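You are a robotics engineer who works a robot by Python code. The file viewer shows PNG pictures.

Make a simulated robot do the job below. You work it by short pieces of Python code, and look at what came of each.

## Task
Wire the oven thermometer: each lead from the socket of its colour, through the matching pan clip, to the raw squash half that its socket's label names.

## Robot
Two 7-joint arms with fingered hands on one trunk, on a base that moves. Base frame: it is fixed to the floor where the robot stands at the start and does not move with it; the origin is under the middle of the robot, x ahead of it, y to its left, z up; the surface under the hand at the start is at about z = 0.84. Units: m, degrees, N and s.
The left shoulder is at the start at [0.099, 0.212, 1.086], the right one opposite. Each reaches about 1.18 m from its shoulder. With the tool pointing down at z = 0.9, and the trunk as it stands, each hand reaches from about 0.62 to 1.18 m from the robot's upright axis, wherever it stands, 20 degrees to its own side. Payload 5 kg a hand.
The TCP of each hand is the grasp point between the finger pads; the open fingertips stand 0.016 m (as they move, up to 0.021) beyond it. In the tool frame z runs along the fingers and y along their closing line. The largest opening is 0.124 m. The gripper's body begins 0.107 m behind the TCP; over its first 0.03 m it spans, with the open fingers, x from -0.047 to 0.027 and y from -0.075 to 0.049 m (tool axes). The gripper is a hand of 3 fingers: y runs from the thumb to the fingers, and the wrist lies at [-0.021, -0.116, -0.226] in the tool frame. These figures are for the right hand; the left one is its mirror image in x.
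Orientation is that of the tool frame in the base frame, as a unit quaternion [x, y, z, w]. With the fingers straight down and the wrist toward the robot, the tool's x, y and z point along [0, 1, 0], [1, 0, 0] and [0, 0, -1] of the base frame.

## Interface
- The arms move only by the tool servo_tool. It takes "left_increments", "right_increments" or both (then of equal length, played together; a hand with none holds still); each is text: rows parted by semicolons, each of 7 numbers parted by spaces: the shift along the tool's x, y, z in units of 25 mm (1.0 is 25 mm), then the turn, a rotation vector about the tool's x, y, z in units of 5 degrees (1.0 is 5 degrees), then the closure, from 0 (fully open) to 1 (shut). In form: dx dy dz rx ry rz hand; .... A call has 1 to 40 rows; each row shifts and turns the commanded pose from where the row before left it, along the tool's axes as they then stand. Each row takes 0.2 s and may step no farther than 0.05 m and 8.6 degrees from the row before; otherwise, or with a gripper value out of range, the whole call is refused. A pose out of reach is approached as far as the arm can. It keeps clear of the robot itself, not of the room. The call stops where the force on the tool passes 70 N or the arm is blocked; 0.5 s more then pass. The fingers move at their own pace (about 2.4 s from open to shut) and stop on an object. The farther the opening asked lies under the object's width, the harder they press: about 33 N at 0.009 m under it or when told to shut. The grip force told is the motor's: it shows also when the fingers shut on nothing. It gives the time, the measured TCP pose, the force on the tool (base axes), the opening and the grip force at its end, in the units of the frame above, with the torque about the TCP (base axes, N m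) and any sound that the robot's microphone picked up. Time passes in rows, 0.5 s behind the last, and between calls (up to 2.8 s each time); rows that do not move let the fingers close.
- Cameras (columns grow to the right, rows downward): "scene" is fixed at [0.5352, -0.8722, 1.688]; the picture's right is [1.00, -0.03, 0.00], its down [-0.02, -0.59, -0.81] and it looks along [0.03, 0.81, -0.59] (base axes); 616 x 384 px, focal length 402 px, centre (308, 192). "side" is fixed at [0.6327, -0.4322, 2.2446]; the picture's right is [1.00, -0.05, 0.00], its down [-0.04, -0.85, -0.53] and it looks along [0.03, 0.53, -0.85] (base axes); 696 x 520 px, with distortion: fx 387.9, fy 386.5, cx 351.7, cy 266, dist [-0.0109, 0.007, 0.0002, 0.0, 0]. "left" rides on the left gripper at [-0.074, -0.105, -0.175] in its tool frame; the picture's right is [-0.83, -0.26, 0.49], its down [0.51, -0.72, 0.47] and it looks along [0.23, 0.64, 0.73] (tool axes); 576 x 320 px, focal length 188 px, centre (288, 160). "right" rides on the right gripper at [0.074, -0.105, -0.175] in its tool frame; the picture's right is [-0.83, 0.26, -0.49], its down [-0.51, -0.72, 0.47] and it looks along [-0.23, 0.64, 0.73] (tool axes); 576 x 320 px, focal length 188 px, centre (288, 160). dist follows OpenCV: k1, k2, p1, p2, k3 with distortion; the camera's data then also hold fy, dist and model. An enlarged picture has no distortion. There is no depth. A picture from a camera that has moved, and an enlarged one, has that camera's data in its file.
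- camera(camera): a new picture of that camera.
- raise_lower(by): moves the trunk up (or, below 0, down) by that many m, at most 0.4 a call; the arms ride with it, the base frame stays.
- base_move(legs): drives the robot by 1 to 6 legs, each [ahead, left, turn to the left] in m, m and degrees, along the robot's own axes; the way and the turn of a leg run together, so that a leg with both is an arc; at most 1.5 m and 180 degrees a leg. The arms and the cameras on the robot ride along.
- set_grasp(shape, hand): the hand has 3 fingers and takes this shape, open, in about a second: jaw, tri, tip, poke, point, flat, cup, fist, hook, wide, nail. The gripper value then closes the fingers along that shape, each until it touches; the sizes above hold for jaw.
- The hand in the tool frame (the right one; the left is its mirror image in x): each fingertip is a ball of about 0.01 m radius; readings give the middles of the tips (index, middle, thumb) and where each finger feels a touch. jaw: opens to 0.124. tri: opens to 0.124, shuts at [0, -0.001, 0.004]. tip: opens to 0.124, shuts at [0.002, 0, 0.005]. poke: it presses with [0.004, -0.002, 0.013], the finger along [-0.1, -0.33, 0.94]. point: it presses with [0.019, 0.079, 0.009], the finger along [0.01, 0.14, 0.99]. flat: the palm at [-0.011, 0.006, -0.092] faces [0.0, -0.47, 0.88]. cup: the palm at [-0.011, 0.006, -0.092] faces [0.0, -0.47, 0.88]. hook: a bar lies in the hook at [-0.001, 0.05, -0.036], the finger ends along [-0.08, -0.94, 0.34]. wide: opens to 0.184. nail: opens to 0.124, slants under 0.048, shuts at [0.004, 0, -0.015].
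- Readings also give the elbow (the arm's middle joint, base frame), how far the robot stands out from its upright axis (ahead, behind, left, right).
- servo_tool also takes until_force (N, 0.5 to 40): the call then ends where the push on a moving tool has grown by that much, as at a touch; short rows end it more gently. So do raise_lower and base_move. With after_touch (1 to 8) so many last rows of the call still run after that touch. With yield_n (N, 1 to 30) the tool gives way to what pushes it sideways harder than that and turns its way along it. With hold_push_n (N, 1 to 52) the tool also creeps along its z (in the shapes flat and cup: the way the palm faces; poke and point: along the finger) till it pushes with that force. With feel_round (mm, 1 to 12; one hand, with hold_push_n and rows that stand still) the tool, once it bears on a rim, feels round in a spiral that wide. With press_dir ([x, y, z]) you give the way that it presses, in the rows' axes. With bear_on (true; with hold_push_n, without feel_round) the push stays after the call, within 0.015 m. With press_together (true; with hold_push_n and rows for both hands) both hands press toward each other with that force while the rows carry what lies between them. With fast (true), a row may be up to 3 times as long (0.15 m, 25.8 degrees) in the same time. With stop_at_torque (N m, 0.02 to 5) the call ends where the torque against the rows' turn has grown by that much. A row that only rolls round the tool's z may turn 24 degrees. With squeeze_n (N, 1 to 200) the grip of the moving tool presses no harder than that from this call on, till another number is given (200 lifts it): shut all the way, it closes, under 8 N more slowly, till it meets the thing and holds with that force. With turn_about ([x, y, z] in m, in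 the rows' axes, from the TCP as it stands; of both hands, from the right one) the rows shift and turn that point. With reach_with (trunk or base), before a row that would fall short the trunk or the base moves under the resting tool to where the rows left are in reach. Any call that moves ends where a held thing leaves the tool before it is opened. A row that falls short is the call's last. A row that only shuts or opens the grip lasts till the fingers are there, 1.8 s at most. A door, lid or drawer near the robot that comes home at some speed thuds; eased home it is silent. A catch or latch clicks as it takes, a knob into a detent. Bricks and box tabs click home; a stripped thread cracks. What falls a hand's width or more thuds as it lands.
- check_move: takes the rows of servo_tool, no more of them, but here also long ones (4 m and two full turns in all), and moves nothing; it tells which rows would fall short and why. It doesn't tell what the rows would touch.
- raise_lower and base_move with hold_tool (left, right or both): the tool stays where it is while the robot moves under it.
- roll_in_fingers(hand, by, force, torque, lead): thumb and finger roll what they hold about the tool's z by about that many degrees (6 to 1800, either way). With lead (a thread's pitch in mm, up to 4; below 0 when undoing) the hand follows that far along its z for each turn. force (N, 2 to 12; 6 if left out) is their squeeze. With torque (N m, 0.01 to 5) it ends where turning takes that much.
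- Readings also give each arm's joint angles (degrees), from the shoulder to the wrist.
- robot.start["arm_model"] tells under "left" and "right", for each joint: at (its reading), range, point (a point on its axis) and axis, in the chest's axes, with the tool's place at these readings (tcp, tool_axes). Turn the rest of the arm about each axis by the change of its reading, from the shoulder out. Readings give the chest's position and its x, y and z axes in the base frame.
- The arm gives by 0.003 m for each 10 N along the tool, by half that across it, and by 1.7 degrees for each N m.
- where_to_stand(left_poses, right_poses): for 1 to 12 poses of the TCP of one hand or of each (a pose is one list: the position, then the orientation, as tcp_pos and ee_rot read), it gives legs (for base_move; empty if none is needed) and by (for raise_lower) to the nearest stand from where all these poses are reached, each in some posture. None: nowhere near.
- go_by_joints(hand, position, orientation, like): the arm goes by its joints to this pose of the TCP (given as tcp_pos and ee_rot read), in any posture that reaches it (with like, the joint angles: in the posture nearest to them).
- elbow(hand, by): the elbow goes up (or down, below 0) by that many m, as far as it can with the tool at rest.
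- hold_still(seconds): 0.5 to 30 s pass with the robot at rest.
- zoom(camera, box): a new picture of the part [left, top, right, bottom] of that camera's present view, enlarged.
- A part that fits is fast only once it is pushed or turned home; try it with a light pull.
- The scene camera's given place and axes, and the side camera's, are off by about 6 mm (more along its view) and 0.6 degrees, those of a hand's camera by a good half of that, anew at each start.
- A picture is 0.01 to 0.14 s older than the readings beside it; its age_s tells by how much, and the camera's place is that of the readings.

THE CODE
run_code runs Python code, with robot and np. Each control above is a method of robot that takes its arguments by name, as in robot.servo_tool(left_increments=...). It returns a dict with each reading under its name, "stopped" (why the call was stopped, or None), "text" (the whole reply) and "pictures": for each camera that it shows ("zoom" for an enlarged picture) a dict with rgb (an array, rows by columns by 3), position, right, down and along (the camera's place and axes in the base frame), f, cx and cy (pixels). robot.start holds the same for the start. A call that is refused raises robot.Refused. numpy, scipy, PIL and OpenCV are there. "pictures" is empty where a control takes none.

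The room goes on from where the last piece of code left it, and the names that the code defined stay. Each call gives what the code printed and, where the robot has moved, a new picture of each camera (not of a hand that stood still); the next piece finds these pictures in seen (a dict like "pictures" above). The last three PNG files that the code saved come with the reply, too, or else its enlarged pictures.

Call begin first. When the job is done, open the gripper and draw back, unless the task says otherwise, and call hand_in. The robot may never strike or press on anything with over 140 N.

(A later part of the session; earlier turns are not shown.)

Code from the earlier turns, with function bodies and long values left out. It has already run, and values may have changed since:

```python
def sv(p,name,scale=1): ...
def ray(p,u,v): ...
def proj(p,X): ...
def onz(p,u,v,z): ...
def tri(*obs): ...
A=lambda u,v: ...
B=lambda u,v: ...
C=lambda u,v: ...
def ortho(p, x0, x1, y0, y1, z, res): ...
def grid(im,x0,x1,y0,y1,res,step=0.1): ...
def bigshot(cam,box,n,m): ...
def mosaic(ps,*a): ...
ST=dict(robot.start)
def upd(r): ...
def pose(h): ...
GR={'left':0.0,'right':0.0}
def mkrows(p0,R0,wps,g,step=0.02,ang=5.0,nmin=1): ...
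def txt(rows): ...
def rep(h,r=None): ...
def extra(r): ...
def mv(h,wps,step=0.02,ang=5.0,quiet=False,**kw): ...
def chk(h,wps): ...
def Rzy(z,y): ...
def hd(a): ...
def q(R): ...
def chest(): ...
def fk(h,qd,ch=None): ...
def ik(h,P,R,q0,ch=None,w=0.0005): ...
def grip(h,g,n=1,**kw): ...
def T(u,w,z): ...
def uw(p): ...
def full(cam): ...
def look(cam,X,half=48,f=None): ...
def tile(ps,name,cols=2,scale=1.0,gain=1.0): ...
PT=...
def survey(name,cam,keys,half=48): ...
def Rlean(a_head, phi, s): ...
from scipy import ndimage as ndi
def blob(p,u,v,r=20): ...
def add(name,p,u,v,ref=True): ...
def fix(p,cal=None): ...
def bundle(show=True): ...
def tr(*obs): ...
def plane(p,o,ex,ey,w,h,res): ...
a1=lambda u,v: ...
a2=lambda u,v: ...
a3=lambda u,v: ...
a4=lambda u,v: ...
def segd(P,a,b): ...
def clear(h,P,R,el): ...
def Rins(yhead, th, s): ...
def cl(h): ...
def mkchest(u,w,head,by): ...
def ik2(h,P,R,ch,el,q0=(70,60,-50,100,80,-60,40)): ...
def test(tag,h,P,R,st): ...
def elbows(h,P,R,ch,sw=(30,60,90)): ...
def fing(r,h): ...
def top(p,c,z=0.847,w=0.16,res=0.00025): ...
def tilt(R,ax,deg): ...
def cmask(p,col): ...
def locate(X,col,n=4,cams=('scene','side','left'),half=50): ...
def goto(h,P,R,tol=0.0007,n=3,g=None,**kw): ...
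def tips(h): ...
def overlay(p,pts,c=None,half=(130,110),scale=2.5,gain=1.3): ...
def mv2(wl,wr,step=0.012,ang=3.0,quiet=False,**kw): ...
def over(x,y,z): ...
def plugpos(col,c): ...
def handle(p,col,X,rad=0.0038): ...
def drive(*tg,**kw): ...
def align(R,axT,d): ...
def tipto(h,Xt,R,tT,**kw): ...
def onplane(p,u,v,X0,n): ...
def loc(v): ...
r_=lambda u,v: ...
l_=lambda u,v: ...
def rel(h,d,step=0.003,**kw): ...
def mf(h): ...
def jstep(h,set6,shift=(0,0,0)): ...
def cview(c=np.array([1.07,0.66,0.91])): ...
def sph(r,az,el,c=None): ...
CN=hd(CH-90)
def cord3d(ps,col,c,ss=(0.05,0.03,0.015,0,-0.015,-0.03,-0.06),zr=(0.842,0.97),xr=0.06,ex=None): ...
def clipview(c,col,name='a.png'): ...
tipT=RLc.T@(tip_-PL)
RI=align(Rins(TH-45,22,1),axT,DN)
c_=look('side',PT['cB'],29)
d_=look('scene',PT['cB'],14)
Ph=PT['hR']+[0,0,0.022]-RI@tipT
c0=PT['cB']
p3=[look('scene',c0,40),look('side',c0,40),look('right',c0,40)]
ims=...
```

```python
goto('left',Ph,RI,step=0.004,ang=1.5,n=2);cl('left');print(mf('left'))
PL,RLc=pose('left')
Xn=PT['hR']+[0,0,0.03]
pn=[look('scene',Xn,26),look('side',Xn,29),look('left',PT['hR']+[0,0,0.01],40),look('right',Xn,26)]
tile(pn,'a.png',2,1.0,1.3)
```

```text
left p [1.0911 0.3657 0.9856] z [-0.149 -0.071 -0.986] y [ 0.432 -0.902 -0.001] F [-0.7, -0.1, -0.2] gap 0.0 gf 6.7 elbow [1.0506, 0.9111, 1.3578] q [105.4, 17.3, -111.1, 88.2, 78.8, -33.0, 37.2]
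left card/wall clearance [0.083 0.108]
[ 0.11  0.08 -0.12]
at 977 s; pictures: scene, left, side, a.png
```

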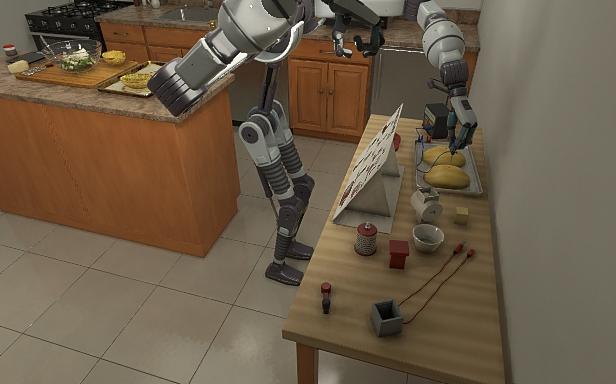

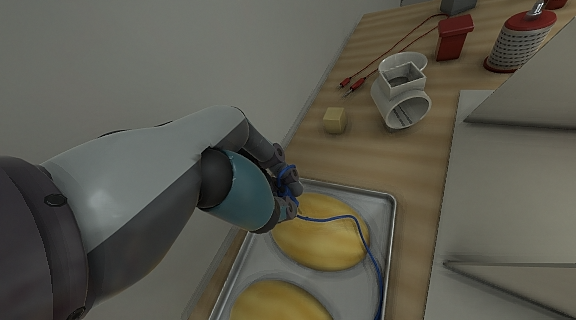

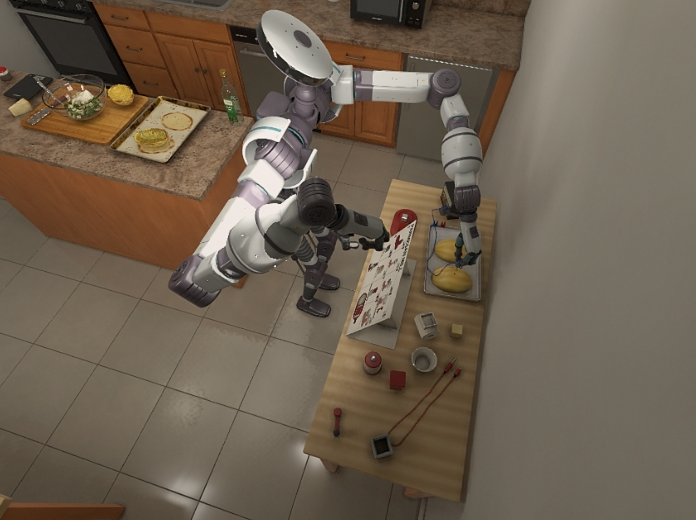

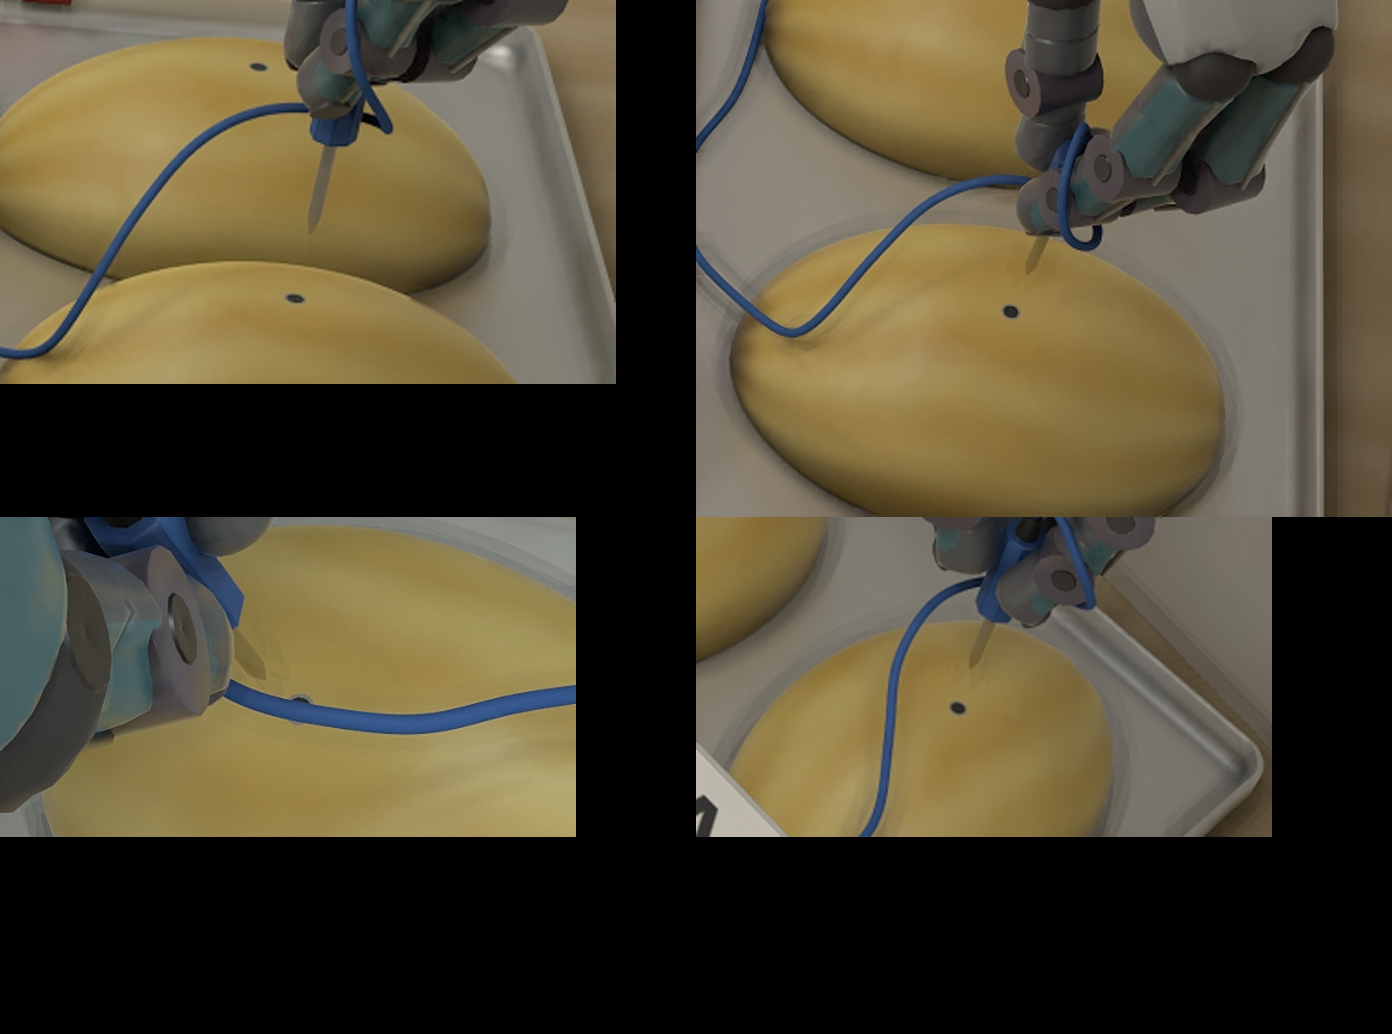

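```python
def dark(p,u,v,r=14,thr=0.55):
    im=np.asarray(p['rgb']).astype(float)[...,0];u=int(u);v=int(v)
    sub=im[v-r:v+r+1,u-r:u+r+1];m=sub<np.median(sub)*thr;lab,n=ndi.label(m)
    i=np.argmax(ndi.sum(m,lab,range(1,n+1)))+1;c=ndi.center_of_mass(lab==i);return c[1]+u-r,c[0]+v-r
hh=[dark(pn[0],295,298),dark(pn[1],1011-696,311),(300,710-517),dark(pn[3],957-696,708-517)];print(np.round(hh,1))
tt=[(311,235),(1026-696,276),(265,679-517),(971-696,669-517)]
H_,e1=tr(*[(p,*h) for p,h in zip(pn,hh)]);T_,e2=tr(*[(p,*h) for p,h in zip(pn,tt)])
print(H_,e1,T_,e2,(T_-H_)*1000)
F_,e3=tr((pn[0],331,141),(pn[3],992-696,613-517),(pn[2],216,607-517));print(F_,e3,(T_-F_)/np.linalg.norm(T_-F_))
print(RLc.T@(T_-PL),tipT)
```

```text
[[294.9 298.2]
 [314.4 311.3]
 [300.  193. ]
 [261.7 190.8]]
[1.0931 0.3575 0.8986] [0.2 0.2 1.1 1.4] [1.0938 0.3583 0.9207] [0.4 0.3 1.1 1.4] [ 0.6326  0.8637 22.1156]
[1.0923 0.3578 0.9548] [0.6 2.1 1.7] [ 0.0433  0.0165 -0.9989]
[0.0095 0.0079 0.0644] [0.0087 0.0079 0.0642]
at 977 s; pictures: none, as the robot has not moved
```

```python
def relm(h,d,step=0.003,**kw):
    # pure relative shift (base axes) from the commanded pose
    P,R=pose(h);d=np.array(d,float);n=max(1,int(np.ceil(np.linalg.norm(d)/step)))
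    rows=[list(R.T@d/n/0.025)+[0,0,0,GR[h]]]*n
    r=upd(robot.servo_tool(**{h+'_increments':txt(rows)},**kw));extra(r);return r
r=relm('left',[-0.0006,-0.0009,-0.017]);rep('left')
Xn=PT['hR']+[0,0,0.012]
pn=[look('scene',Xn,16),look('side',Xn,16),look('left',PT['hR']+[0,0,0.005],30),look('right',Xn,16)]
tile(pn,'a.png',2,1.0,1.3)
```

```text
left joints allow a turn about the tool's z of: [130.0, -170.0]
left p [1.091  0.3653 0.969 ] z [-0.149 -0.071 -0.986] y [ 0.434 -0.901 -0.001] F [0.4, 0.0, 0.6] gap 0.0 gf 7.3 elbow [1.0514, 0.905, 1.3473] q [104.1, 17.0, -111.3, 87.5, 77.4, -32.4, 37.7]
at 978 s; pictures: scene, left, side, a.png
```

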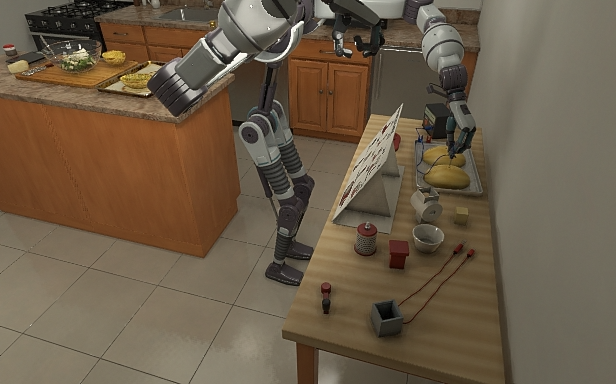

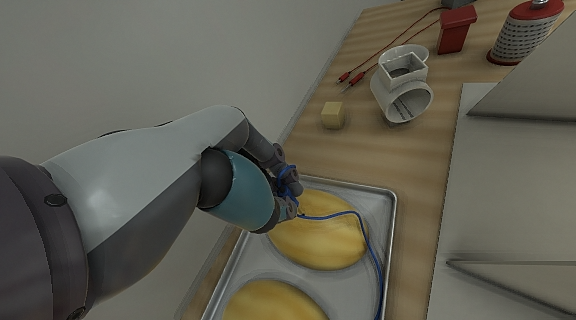

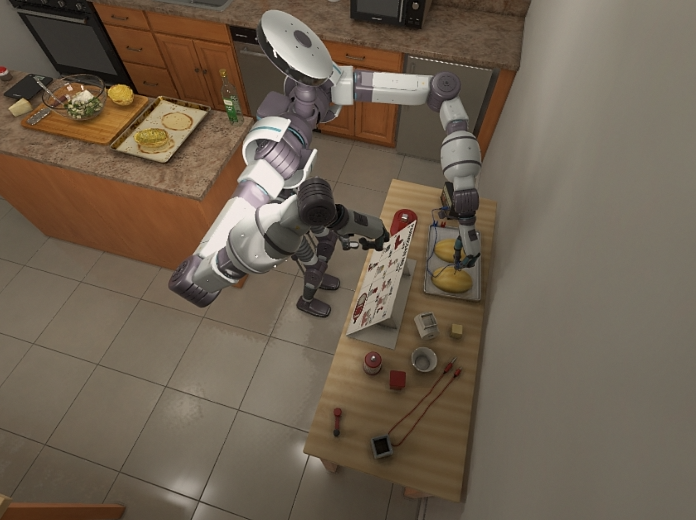

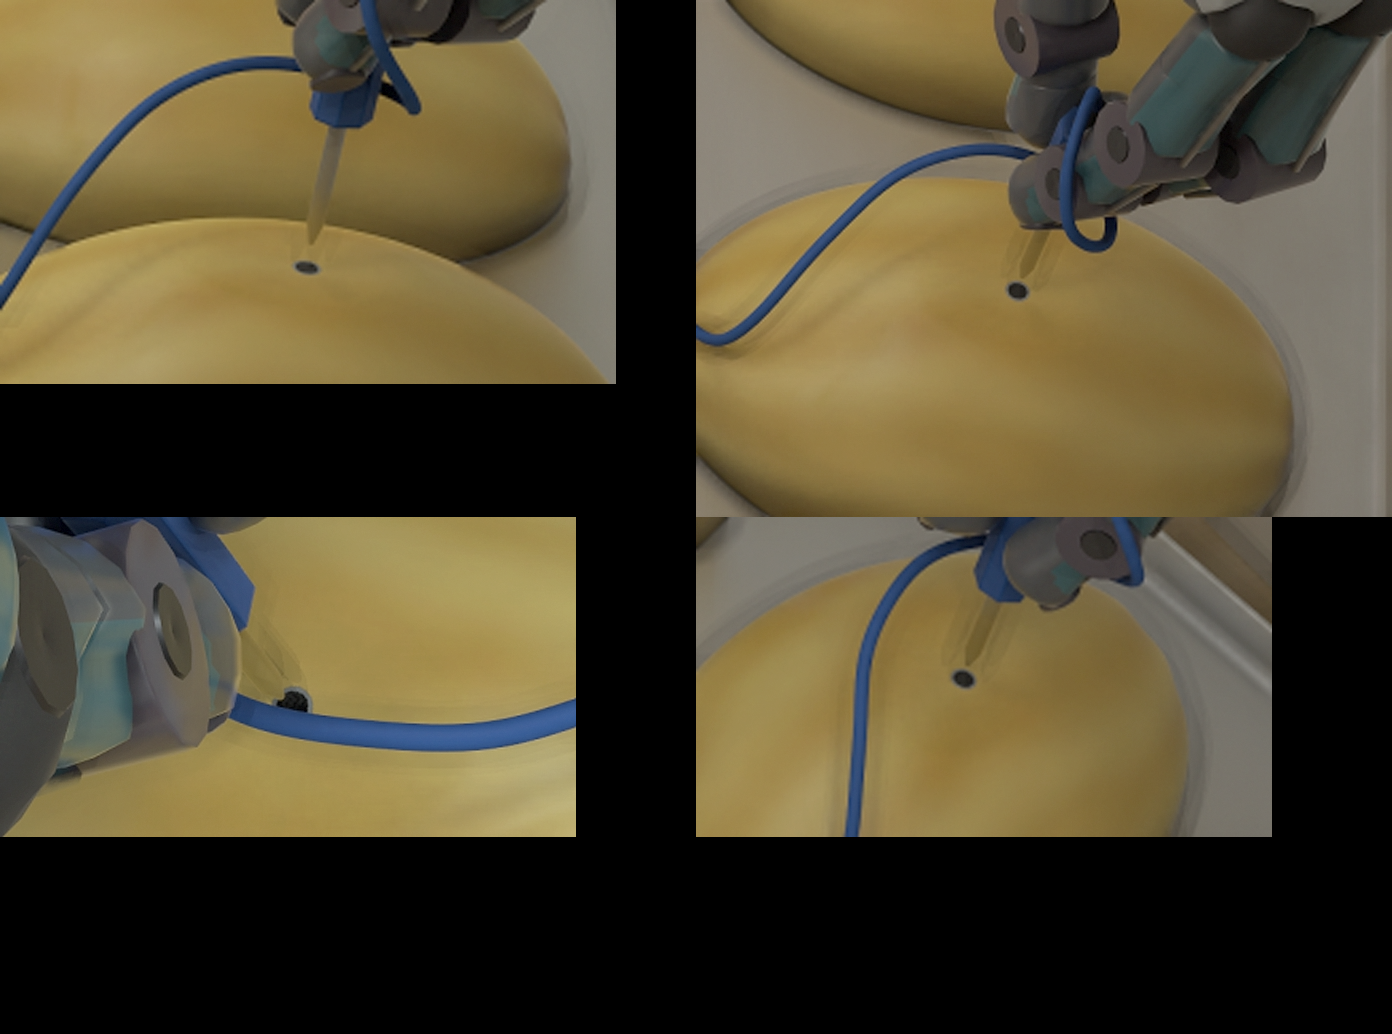

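```python
z0=pose('left')[0][2]
for i in range(8):
    r=relm('left',[0,0,-0.003],step=0.0015,until_force=6)
    f=mf('left');print(i,round((z0-pose('left')[0][2])*1000,1),f,r['stopped'],ST['left_finger_gap'],np.round(np.array(ST['left_touch'])*1000).tolist())
    if r['stopped'] or abs(f).max()>6: break
Xn=PT['hR']+[0,0,0.02]
pn=[look('scene',Xn,20),look('side',Xn,20),look('left',PT['hR']+[0,0,0.02],50),look('right',Xn,20)]
tile(pn,'a.png',2,1.0,1.3)
```

```text
left joints allow a turn about the tool's z of: [120.0, -170.0]
0 2.1 [-0.08  0.08 -0.11] None 0.0 [[-9.0, 11.0, 4.0], [6.0, 7.0, 4.0], [1.0, 0.0, 4.0]]
left joints allow a turn about the tool's z of: [120.0, -170.0]
1 4.2 [ 0.07  0.01 -0.21] None 0.0 [[-8.0, 11.0, 4.0], [5.0, 7.0, 2.0], [0.0, 1.0, 4.0]]
left joints allow a turn about the tool's z of: [120.0, -170.0]
2 7.7 [-0.05  0.12 -0.1 ] None 0.0 [[-7.0, 12.0, 5.0], [5.0, 7.0, 3.0], [1.0, 1.0, 3.0]]
left joints allow a turn about the tool's z of: [120.0, -170.0]
3 10.7 [ 0.07  0.04 -0.37] None 0.0 [[-8.0, 11.0, 4.0], [5.0, 6.0, 2.0], [-0.0, 1.0, 2.0]]
left joints allow a turn about the tool's z of: [120.0, -180.0]
4 13.9 [-0.03  0.06 -0.56] None 0.0 [[-8.0, 11.0, 4.0], [5.0, 6.0, 4.0], [0.0, 1.0, 3.0]]
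left joints allow a turn about the tool's z of: [120.0, -180.0]
5 16.6 [0.09 0.03 0.  ] None 0.0 [[-8.0, 12.0, 4.0], [5.0, 8.0, 2.0], [0.0, 0.0, 3.0]]
left joints allow a turn about the tool's z of: [10.0, -180.0]
6 17.4 [0.76 0.68 3.04] None 0.0 [[-9.0, 10.0, 3.0], [5.0, 6.0, 3.0], [-0.0, 0.0, 4.0]]
left joints allow a turn about the tool's z of: [0.0, -180.0]
7 22.7 [1.05 0.58 2.48] None 0.0 [[-8.0, 10.0, 3.0], [4.0, 6.0, 3.0], [0.0, 1.0, 2.0]]
at 993 s; pictures: scene, left, side, a.png
```

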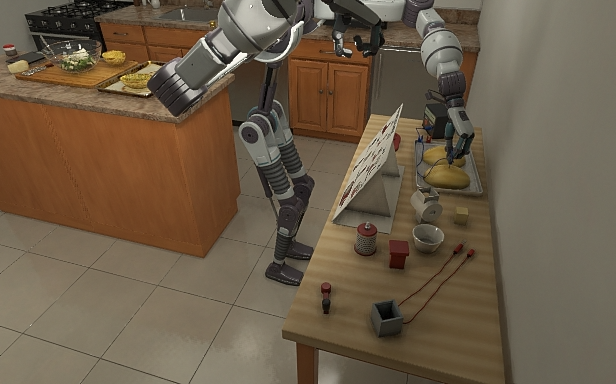

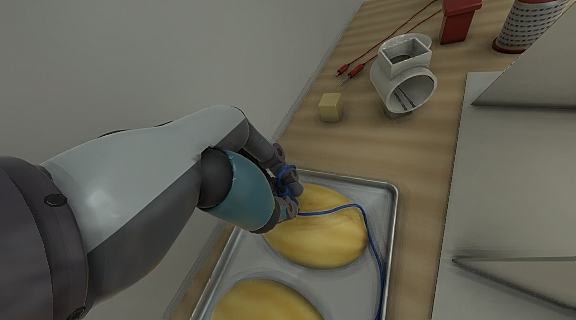

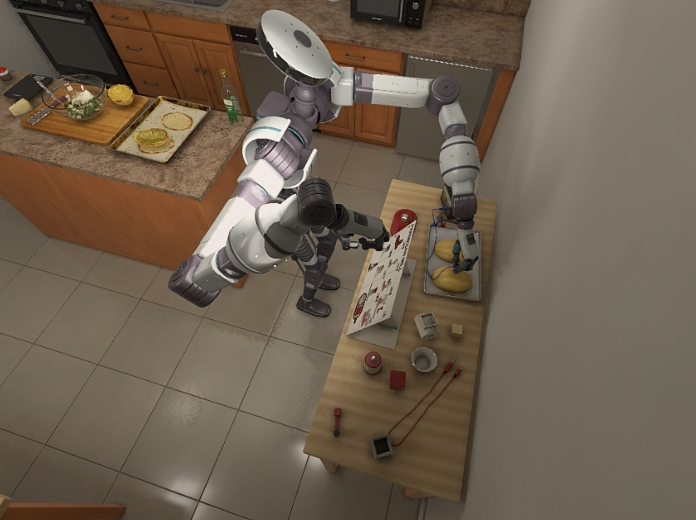

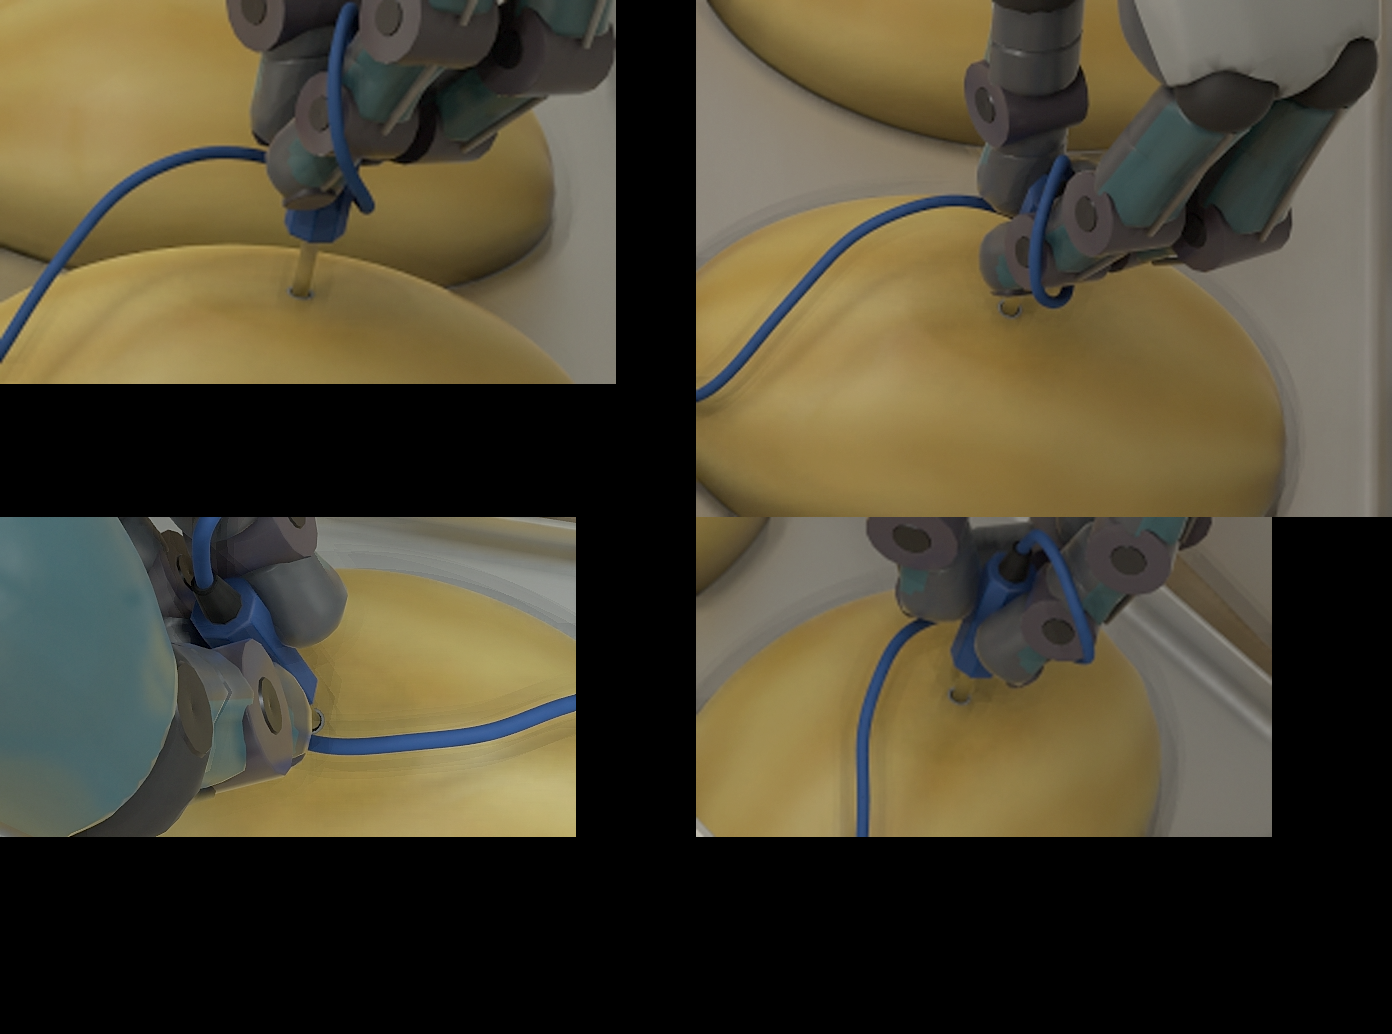

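```python
def extra(r):
    t=r['text']
    for l in t.split('\n'):
        if any(k in l.lower() for k in ('sound','heard','snap','click','thud','stopped','out of reach','fell short','microphone')): print('  >>',l)
for i in range(7):
    r=relm('left',[0,0,-0.003],step=0.0015,until_force=8)
    f=mf('left');print(i,round((z0-pose('left')[0][2])*1000,1),f,r['stopped'],ST['left_finger_gap'],np.round(np.array(ST['left_touch'])*1000).tolist())
    if r['stopped'] or abs(f).max()>9: break
print(r['text'][:400])
Xn=PT['hR']+[0,0,0.02]
pn=[look('scene',Xn,20),look('side',Xn,20),look('left',PT['hR']+[0,0,0.02],50),look('right',Xn,20)]
tile(pn,'a.png',2,1.0,1.3)
```

```text
0 25.2 [1.14 0.52 2.96] None 0.0 [[-8.0, 10.0, 3.0], [5.0, 6.0, 3.0], [-0.0, 1.0, 3.0]]
1 26.8 [1.44 0.57 5.32] None 0.0 [[-8.0, 10.0, 3.0], [6.0, 7.0, 2.0], [1.0, 1.0, 3.0]]
2 28.3 [2.45 1.45 7.84] None 0.0 [[-8.0, 11.0, 5.0], [5.0, 8.0, 3.0], [-0.0, 2.0, 3.0]]
3 32.0 [2.72 1.81 7.49] None 0.0 [[-9.0, 9.0, 5.0], [6.0, 7.0, 3.0], [-0.0, 1.0, 4.0]]
4 34.4 [2.64 2.43 7.02] None 0.0 [[-7.0, 9.0, 5.0], [6.0, 7.0, 3.0], [0.0, 1.0, 3.0]]
5 38.0 [2.12 1.66 5.95] None 0.0 [[-8.0, 9.0, 5.0], [6.0, 7.0, 3.0], [-0.0, 1.0, 3.0]]
  >> heard: snap
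6 42.5 [1.8  2.01 5.45] None 0.0 [[-8.0, 9.0, 5.0], [6.0, 7.0, 3.0], [0.0, 0.0, 3.0]]
clock: 1004.1
left_tcp_pos: [1.0904, 0.3644, 0.9268]
left_ee_rot: [0.971, 0.223, -0.08, 0.019]
left_force: [1.9, 2.6, 5.2]
left_torque: [-0.05, -0.02, 0.04]
left_finger_gap: 0.0
left_grasp_force: 7.2
left_shape: tri
left_fingertips: [[-0.0131, 0.0111, 0.0052], [0.0133, 0.0035, 0.002], [0.0021, -0.0072, 0.0028]]
left_touch: [[-0.0086, 0.0092, 0.0048], [0.0055, 0.0069, 0.0034], [-0.0004, 0.0008, 0.0
at 1005 s; pictures: scene, left, side, a.png
```

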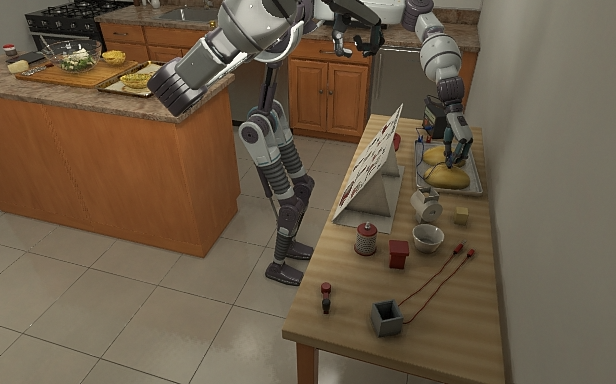

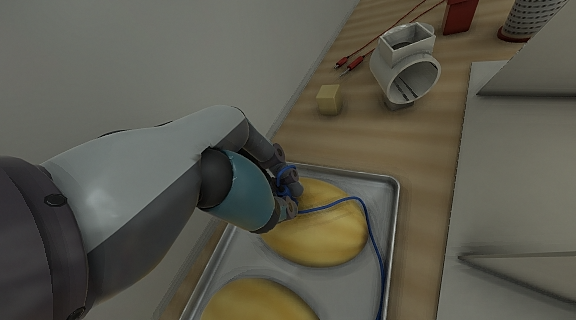

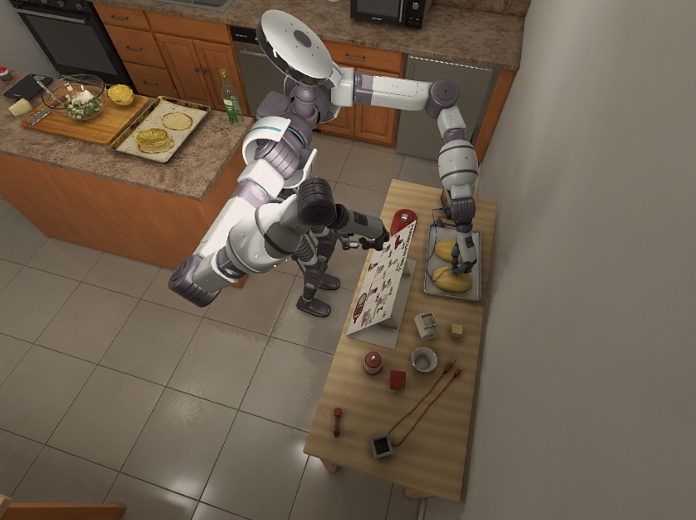

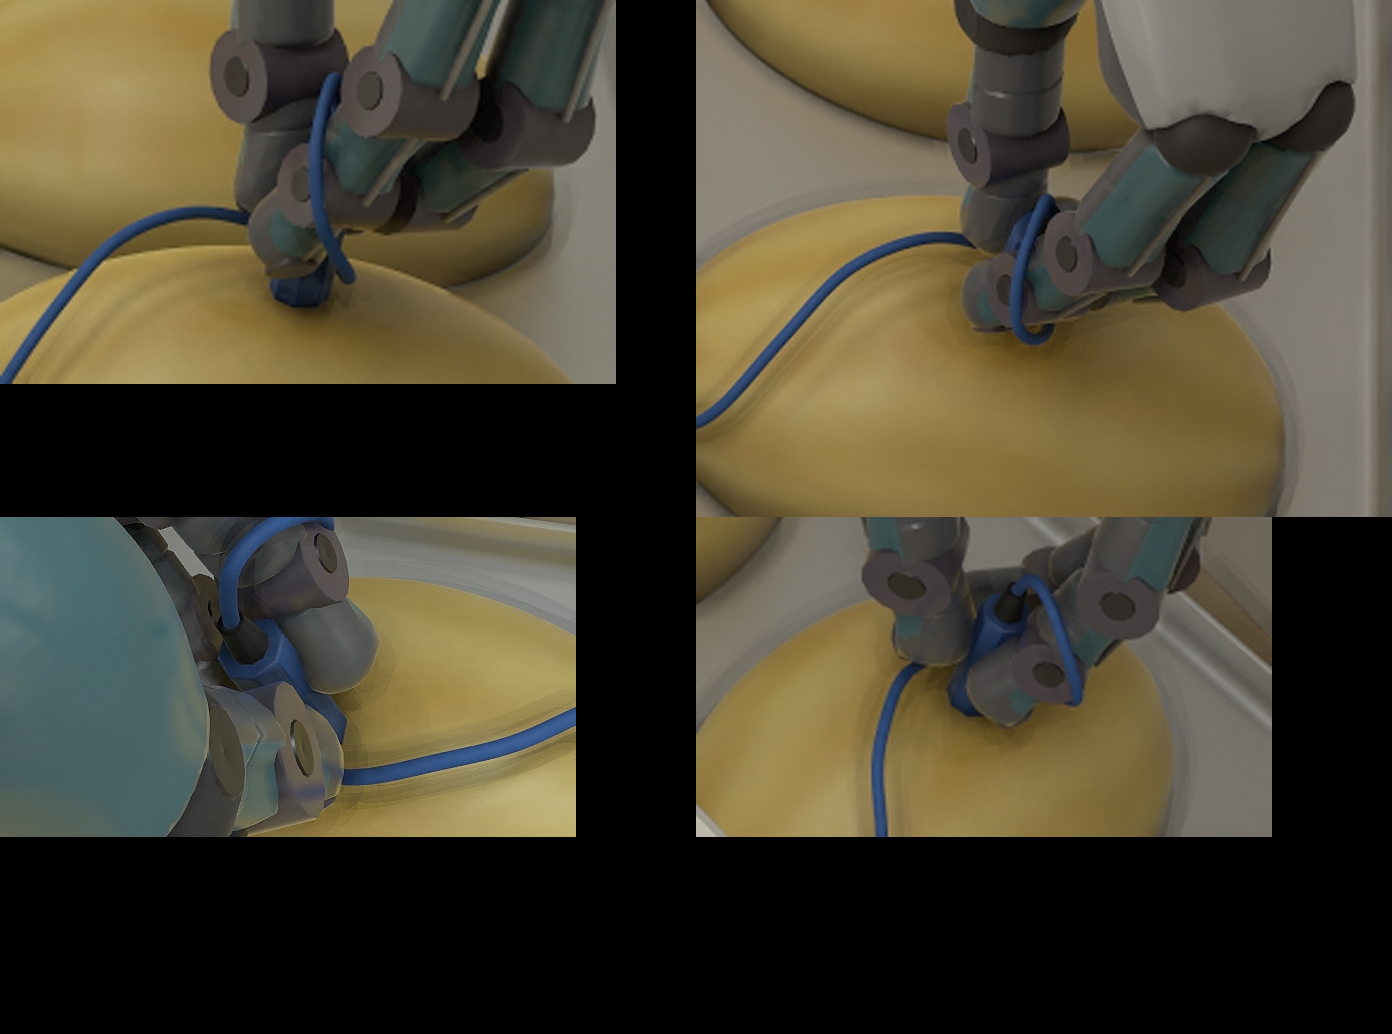

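```python
r=relm('left',[0.0003,0.0003,0.0012]);print(mf('left'))
for g in (0.9,0.82,0.74,0.66):
    r=grip('left',g);extra(r);print(g,ST['left_finger_gap'],ST['left_force'],ST.get('left_touch'))
def pv4(Xn,h=24,hl=70):
    pn=[look('scene',Xn,h),look('side',Xn,h),look('left',Xn,hl),look('right',Xn,h)]
    tile(pn,'a.png',2,1.0,1.3);return pn
pn=pv4(PT['hR']+[0,0,0.03])
```

```text
[1.9  0.9  4.09]
0.9 0.016 [-0.3, 0.6, 1.0] [[-0.0078, 0.0202, 0.004], [0.0056, 0.0168, 0.0075], None]
0.82 0.026 [-1.6, 1.4, 1.8] [[-0.0078, 0.0228, 0.0033], [0.0072, 0.0212, 0.0099], None]
0.74 0.0352 [-1.2, 1.7, 1.8] [[-0.0074, 0.0282, 0.004], [0.0062, 0.0269, 0.0112], None]
0.66 0.0453 [-1.7, 0.7, 0.6] [[-0.0088, 0.032, 0.0031], [0.0065, 0.0321, 0.0108], None]
at 1011 s; pictures: scene, left, side, a.png
```

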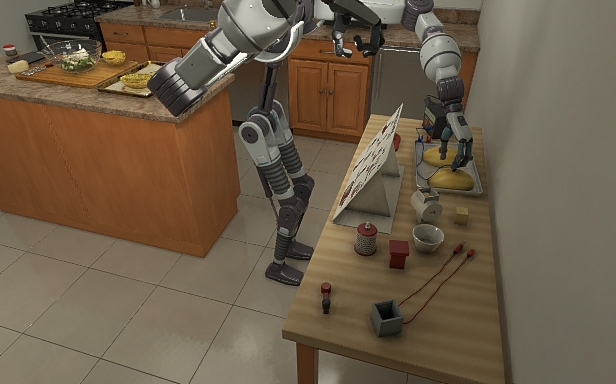

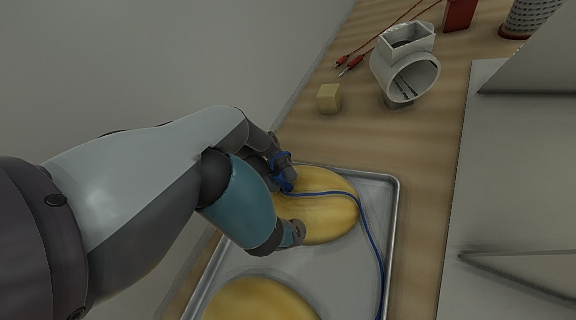

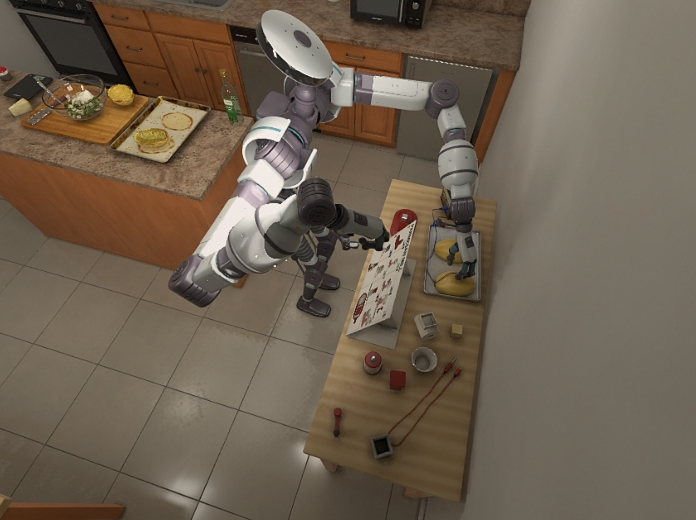

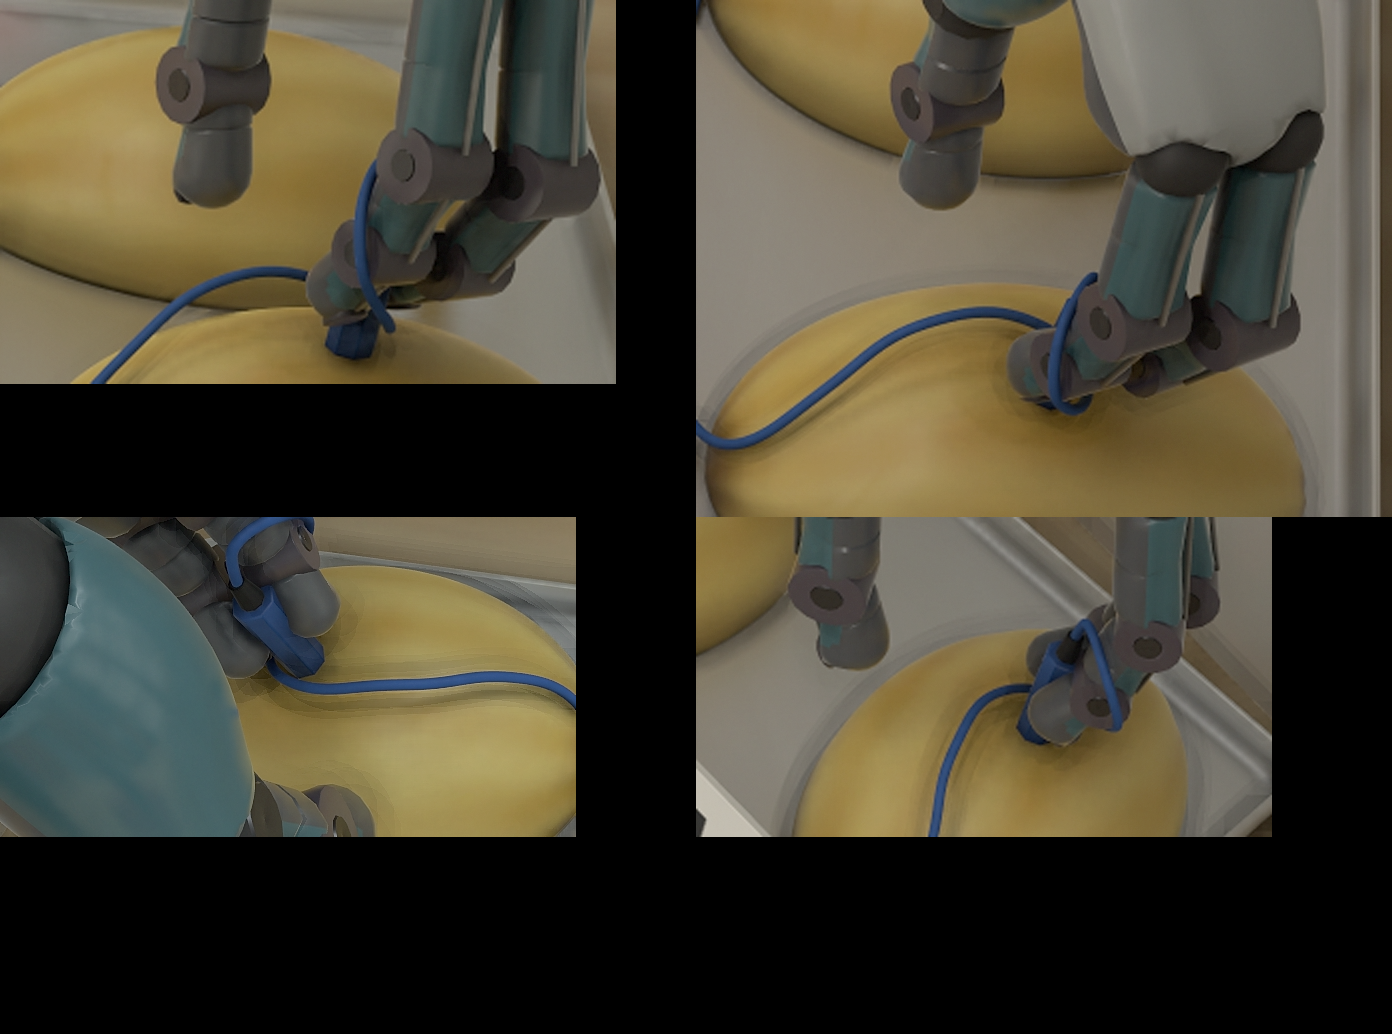

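```python
PL,RLc=pose('left');print(ST['left_fingertips'],mf('left'))
yv=RLc[:,1].copy();yv[2]=0;yv/=np.linalg.norm(yv)
for i in range(3):
    r=relm('left',-yv*0.008,step=0.001,until_force=6);print(mf('left'),np.round(np.array(ST['left_touch'][:2])*1000).tolist())
pn=pv4(PT['hR']+[0,0,0.02],30,80)
```

```text
[[-0.0132, 0.0327, 0.0045], [0.0128, 0.0321, 0.004], [0.0005, -0.0313, 0.003]] [-0.42  0.38  0.74]
[-0.04 -0.88  4.5 ] [[-8.0, 30.0, 4.0], [8.0, 30.0, 12.0]]
[ 0.18 -1.76  3.87] [[-9.0, 30.0, 4.0], [7.0, 30.0, 13.0]]
[-0.36 -0.97  3.82] [[-8.0, 31.0, 4.0], [8.0, 30.0, 12.0]]
at 1021 s; pictures: scene, left, side, a.png
```

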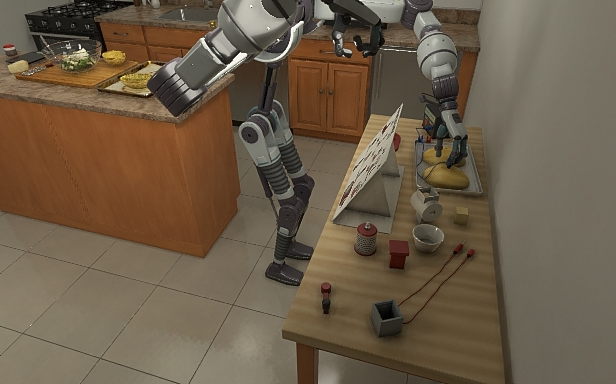

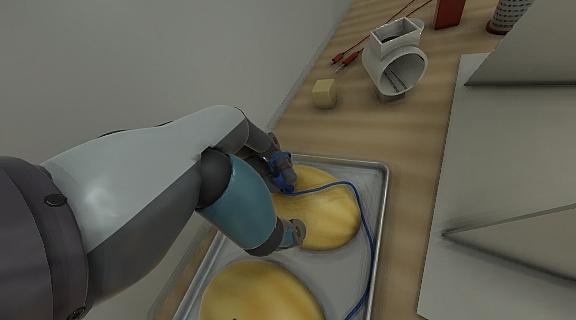

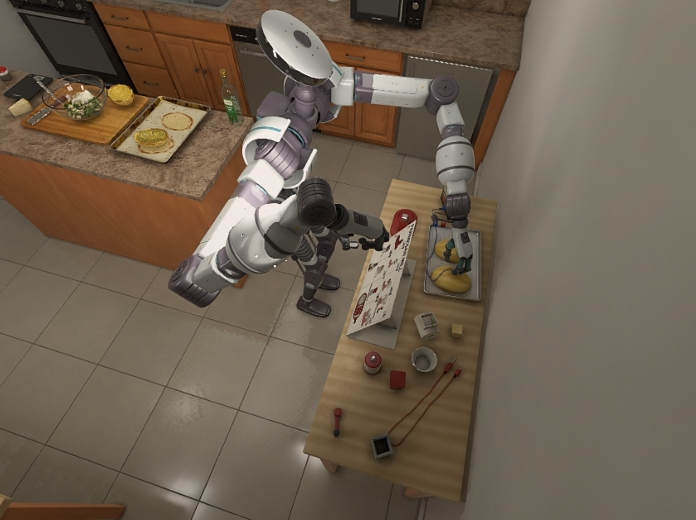

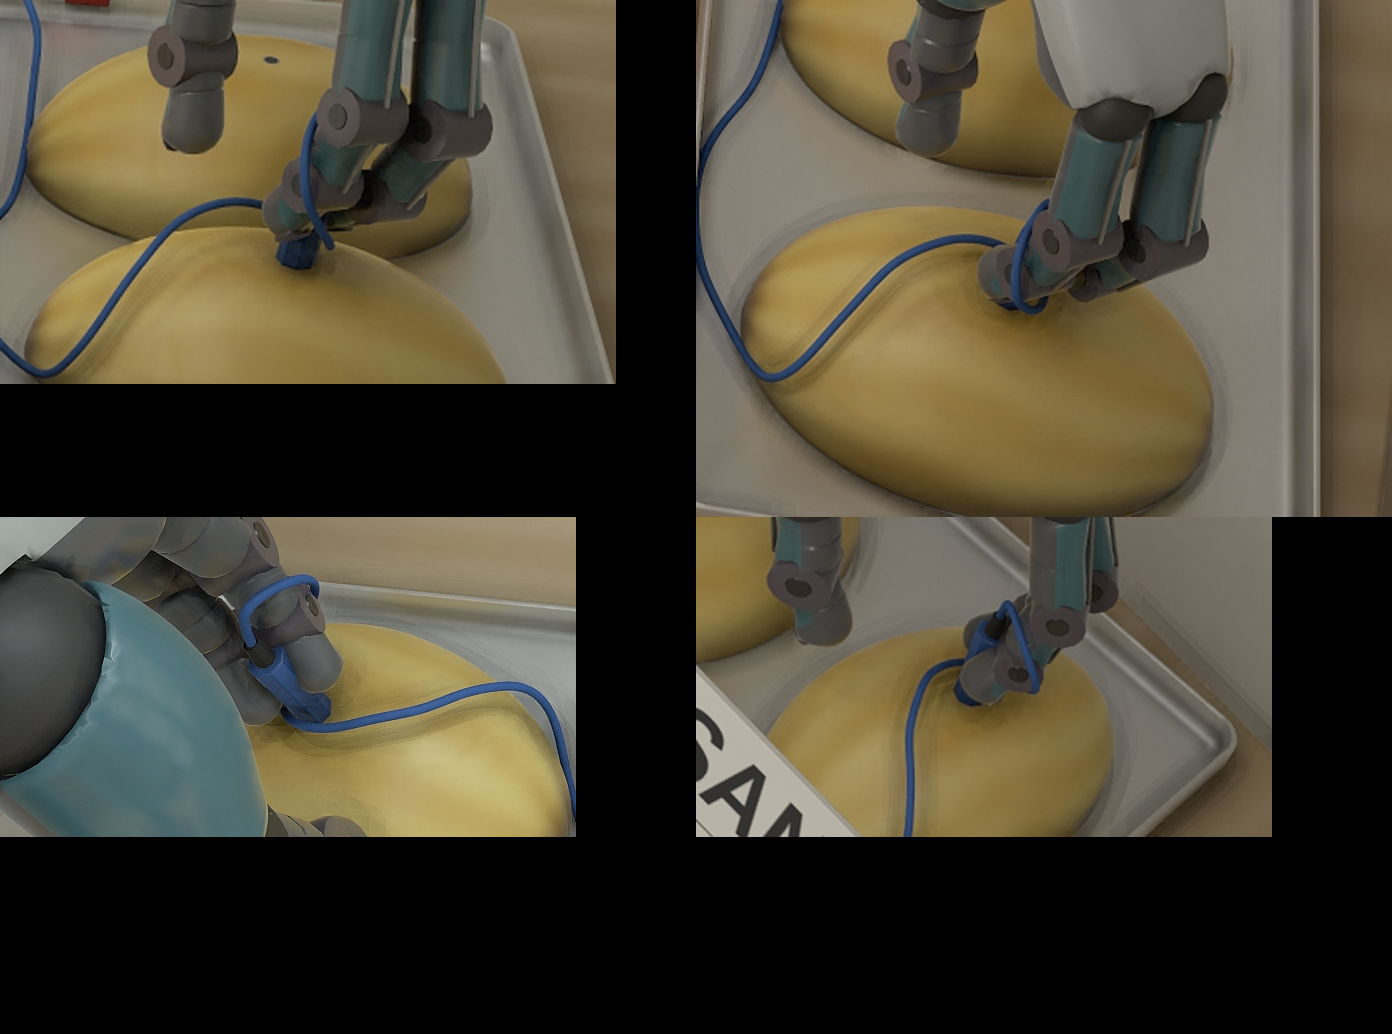

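```python
def st(tag=''):
    f=mf('left');print(tag,pose('left')[0].round(4),f,np.round(np.array([t if t else [np.nan]*3 for t in ST['left_touch']])*1000).tolist() if ST.get('left_touch') else None)
for dz in (-0.002,-0.002,0.002,0.002,0.002,0.001,0.001):
    r=relm('left',[0,0,dz],step=0.001,until_force=8);st(dz)
```

```text
-0.002 [1.0794 0.3856 0.9271] [-0.09 -1.24  7.23] [[-8.0, 31.0, 4.0], [8.0, 30.0, 12.0], [nan, nan, nan]]
-0.002 [1.0794 0.3872 0.921 ] [ 0.44 -0.77 -0.08] [[-9.0, 31.0, 4.0], [6.0, 30.0, 11.0], [nan, nan, nan]]
0.002 [1.0795 0.3867 0.9244] [0.02 0.39 0.17] [[-9.0, 31.0, 4.0], [6.0, 30.0, 11.0], [nan, nan, nan]]
0.002 [1.0794 0.3876 0.9251] [0.54 0.26 0.43] [[-9.0, 31.0, 4.0], [6.0, 30.0, 11.0], [nan, nan, nan]]
0.002 [1.0783 0.3872 0.9283] [-0.06  0.13  0.17] [[-9.0, 31.0, 4.0], [6.0, 30.0, 11.0], [nan, nan, nan]]
0.001 [1.079  0.3848 0.9288] [-0.17 -0.03  0.27] [[-9.0, 31.0, 4.0], [6.0, 30.0, 11.0], [nan, nan, nan]]
0.001 [1.0793 0.3861 0.9295] [ 0.07  0.22 -0.31] [[-9.0, 31.0, 4.0], [6.0, 30.0, 11.0], [nan, nan, nan]]
at 1032 s; pictures: scene, side
```

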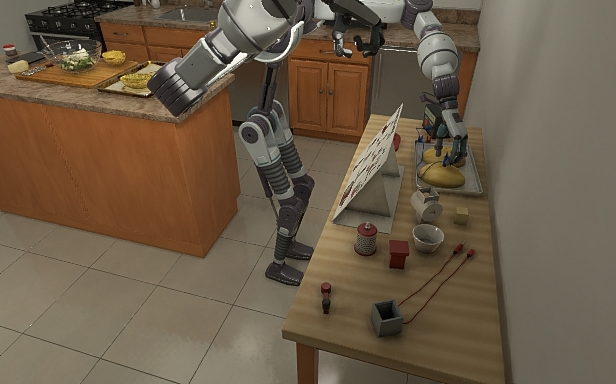

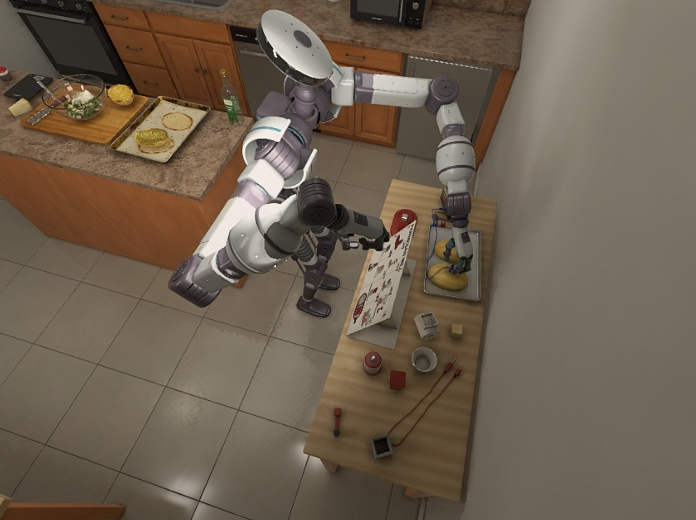

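```python
pn=pv4(PT['hR']+[-0.01,0,0.0],36,100)
```

```text
at 1032 s; pictures: a.png
```

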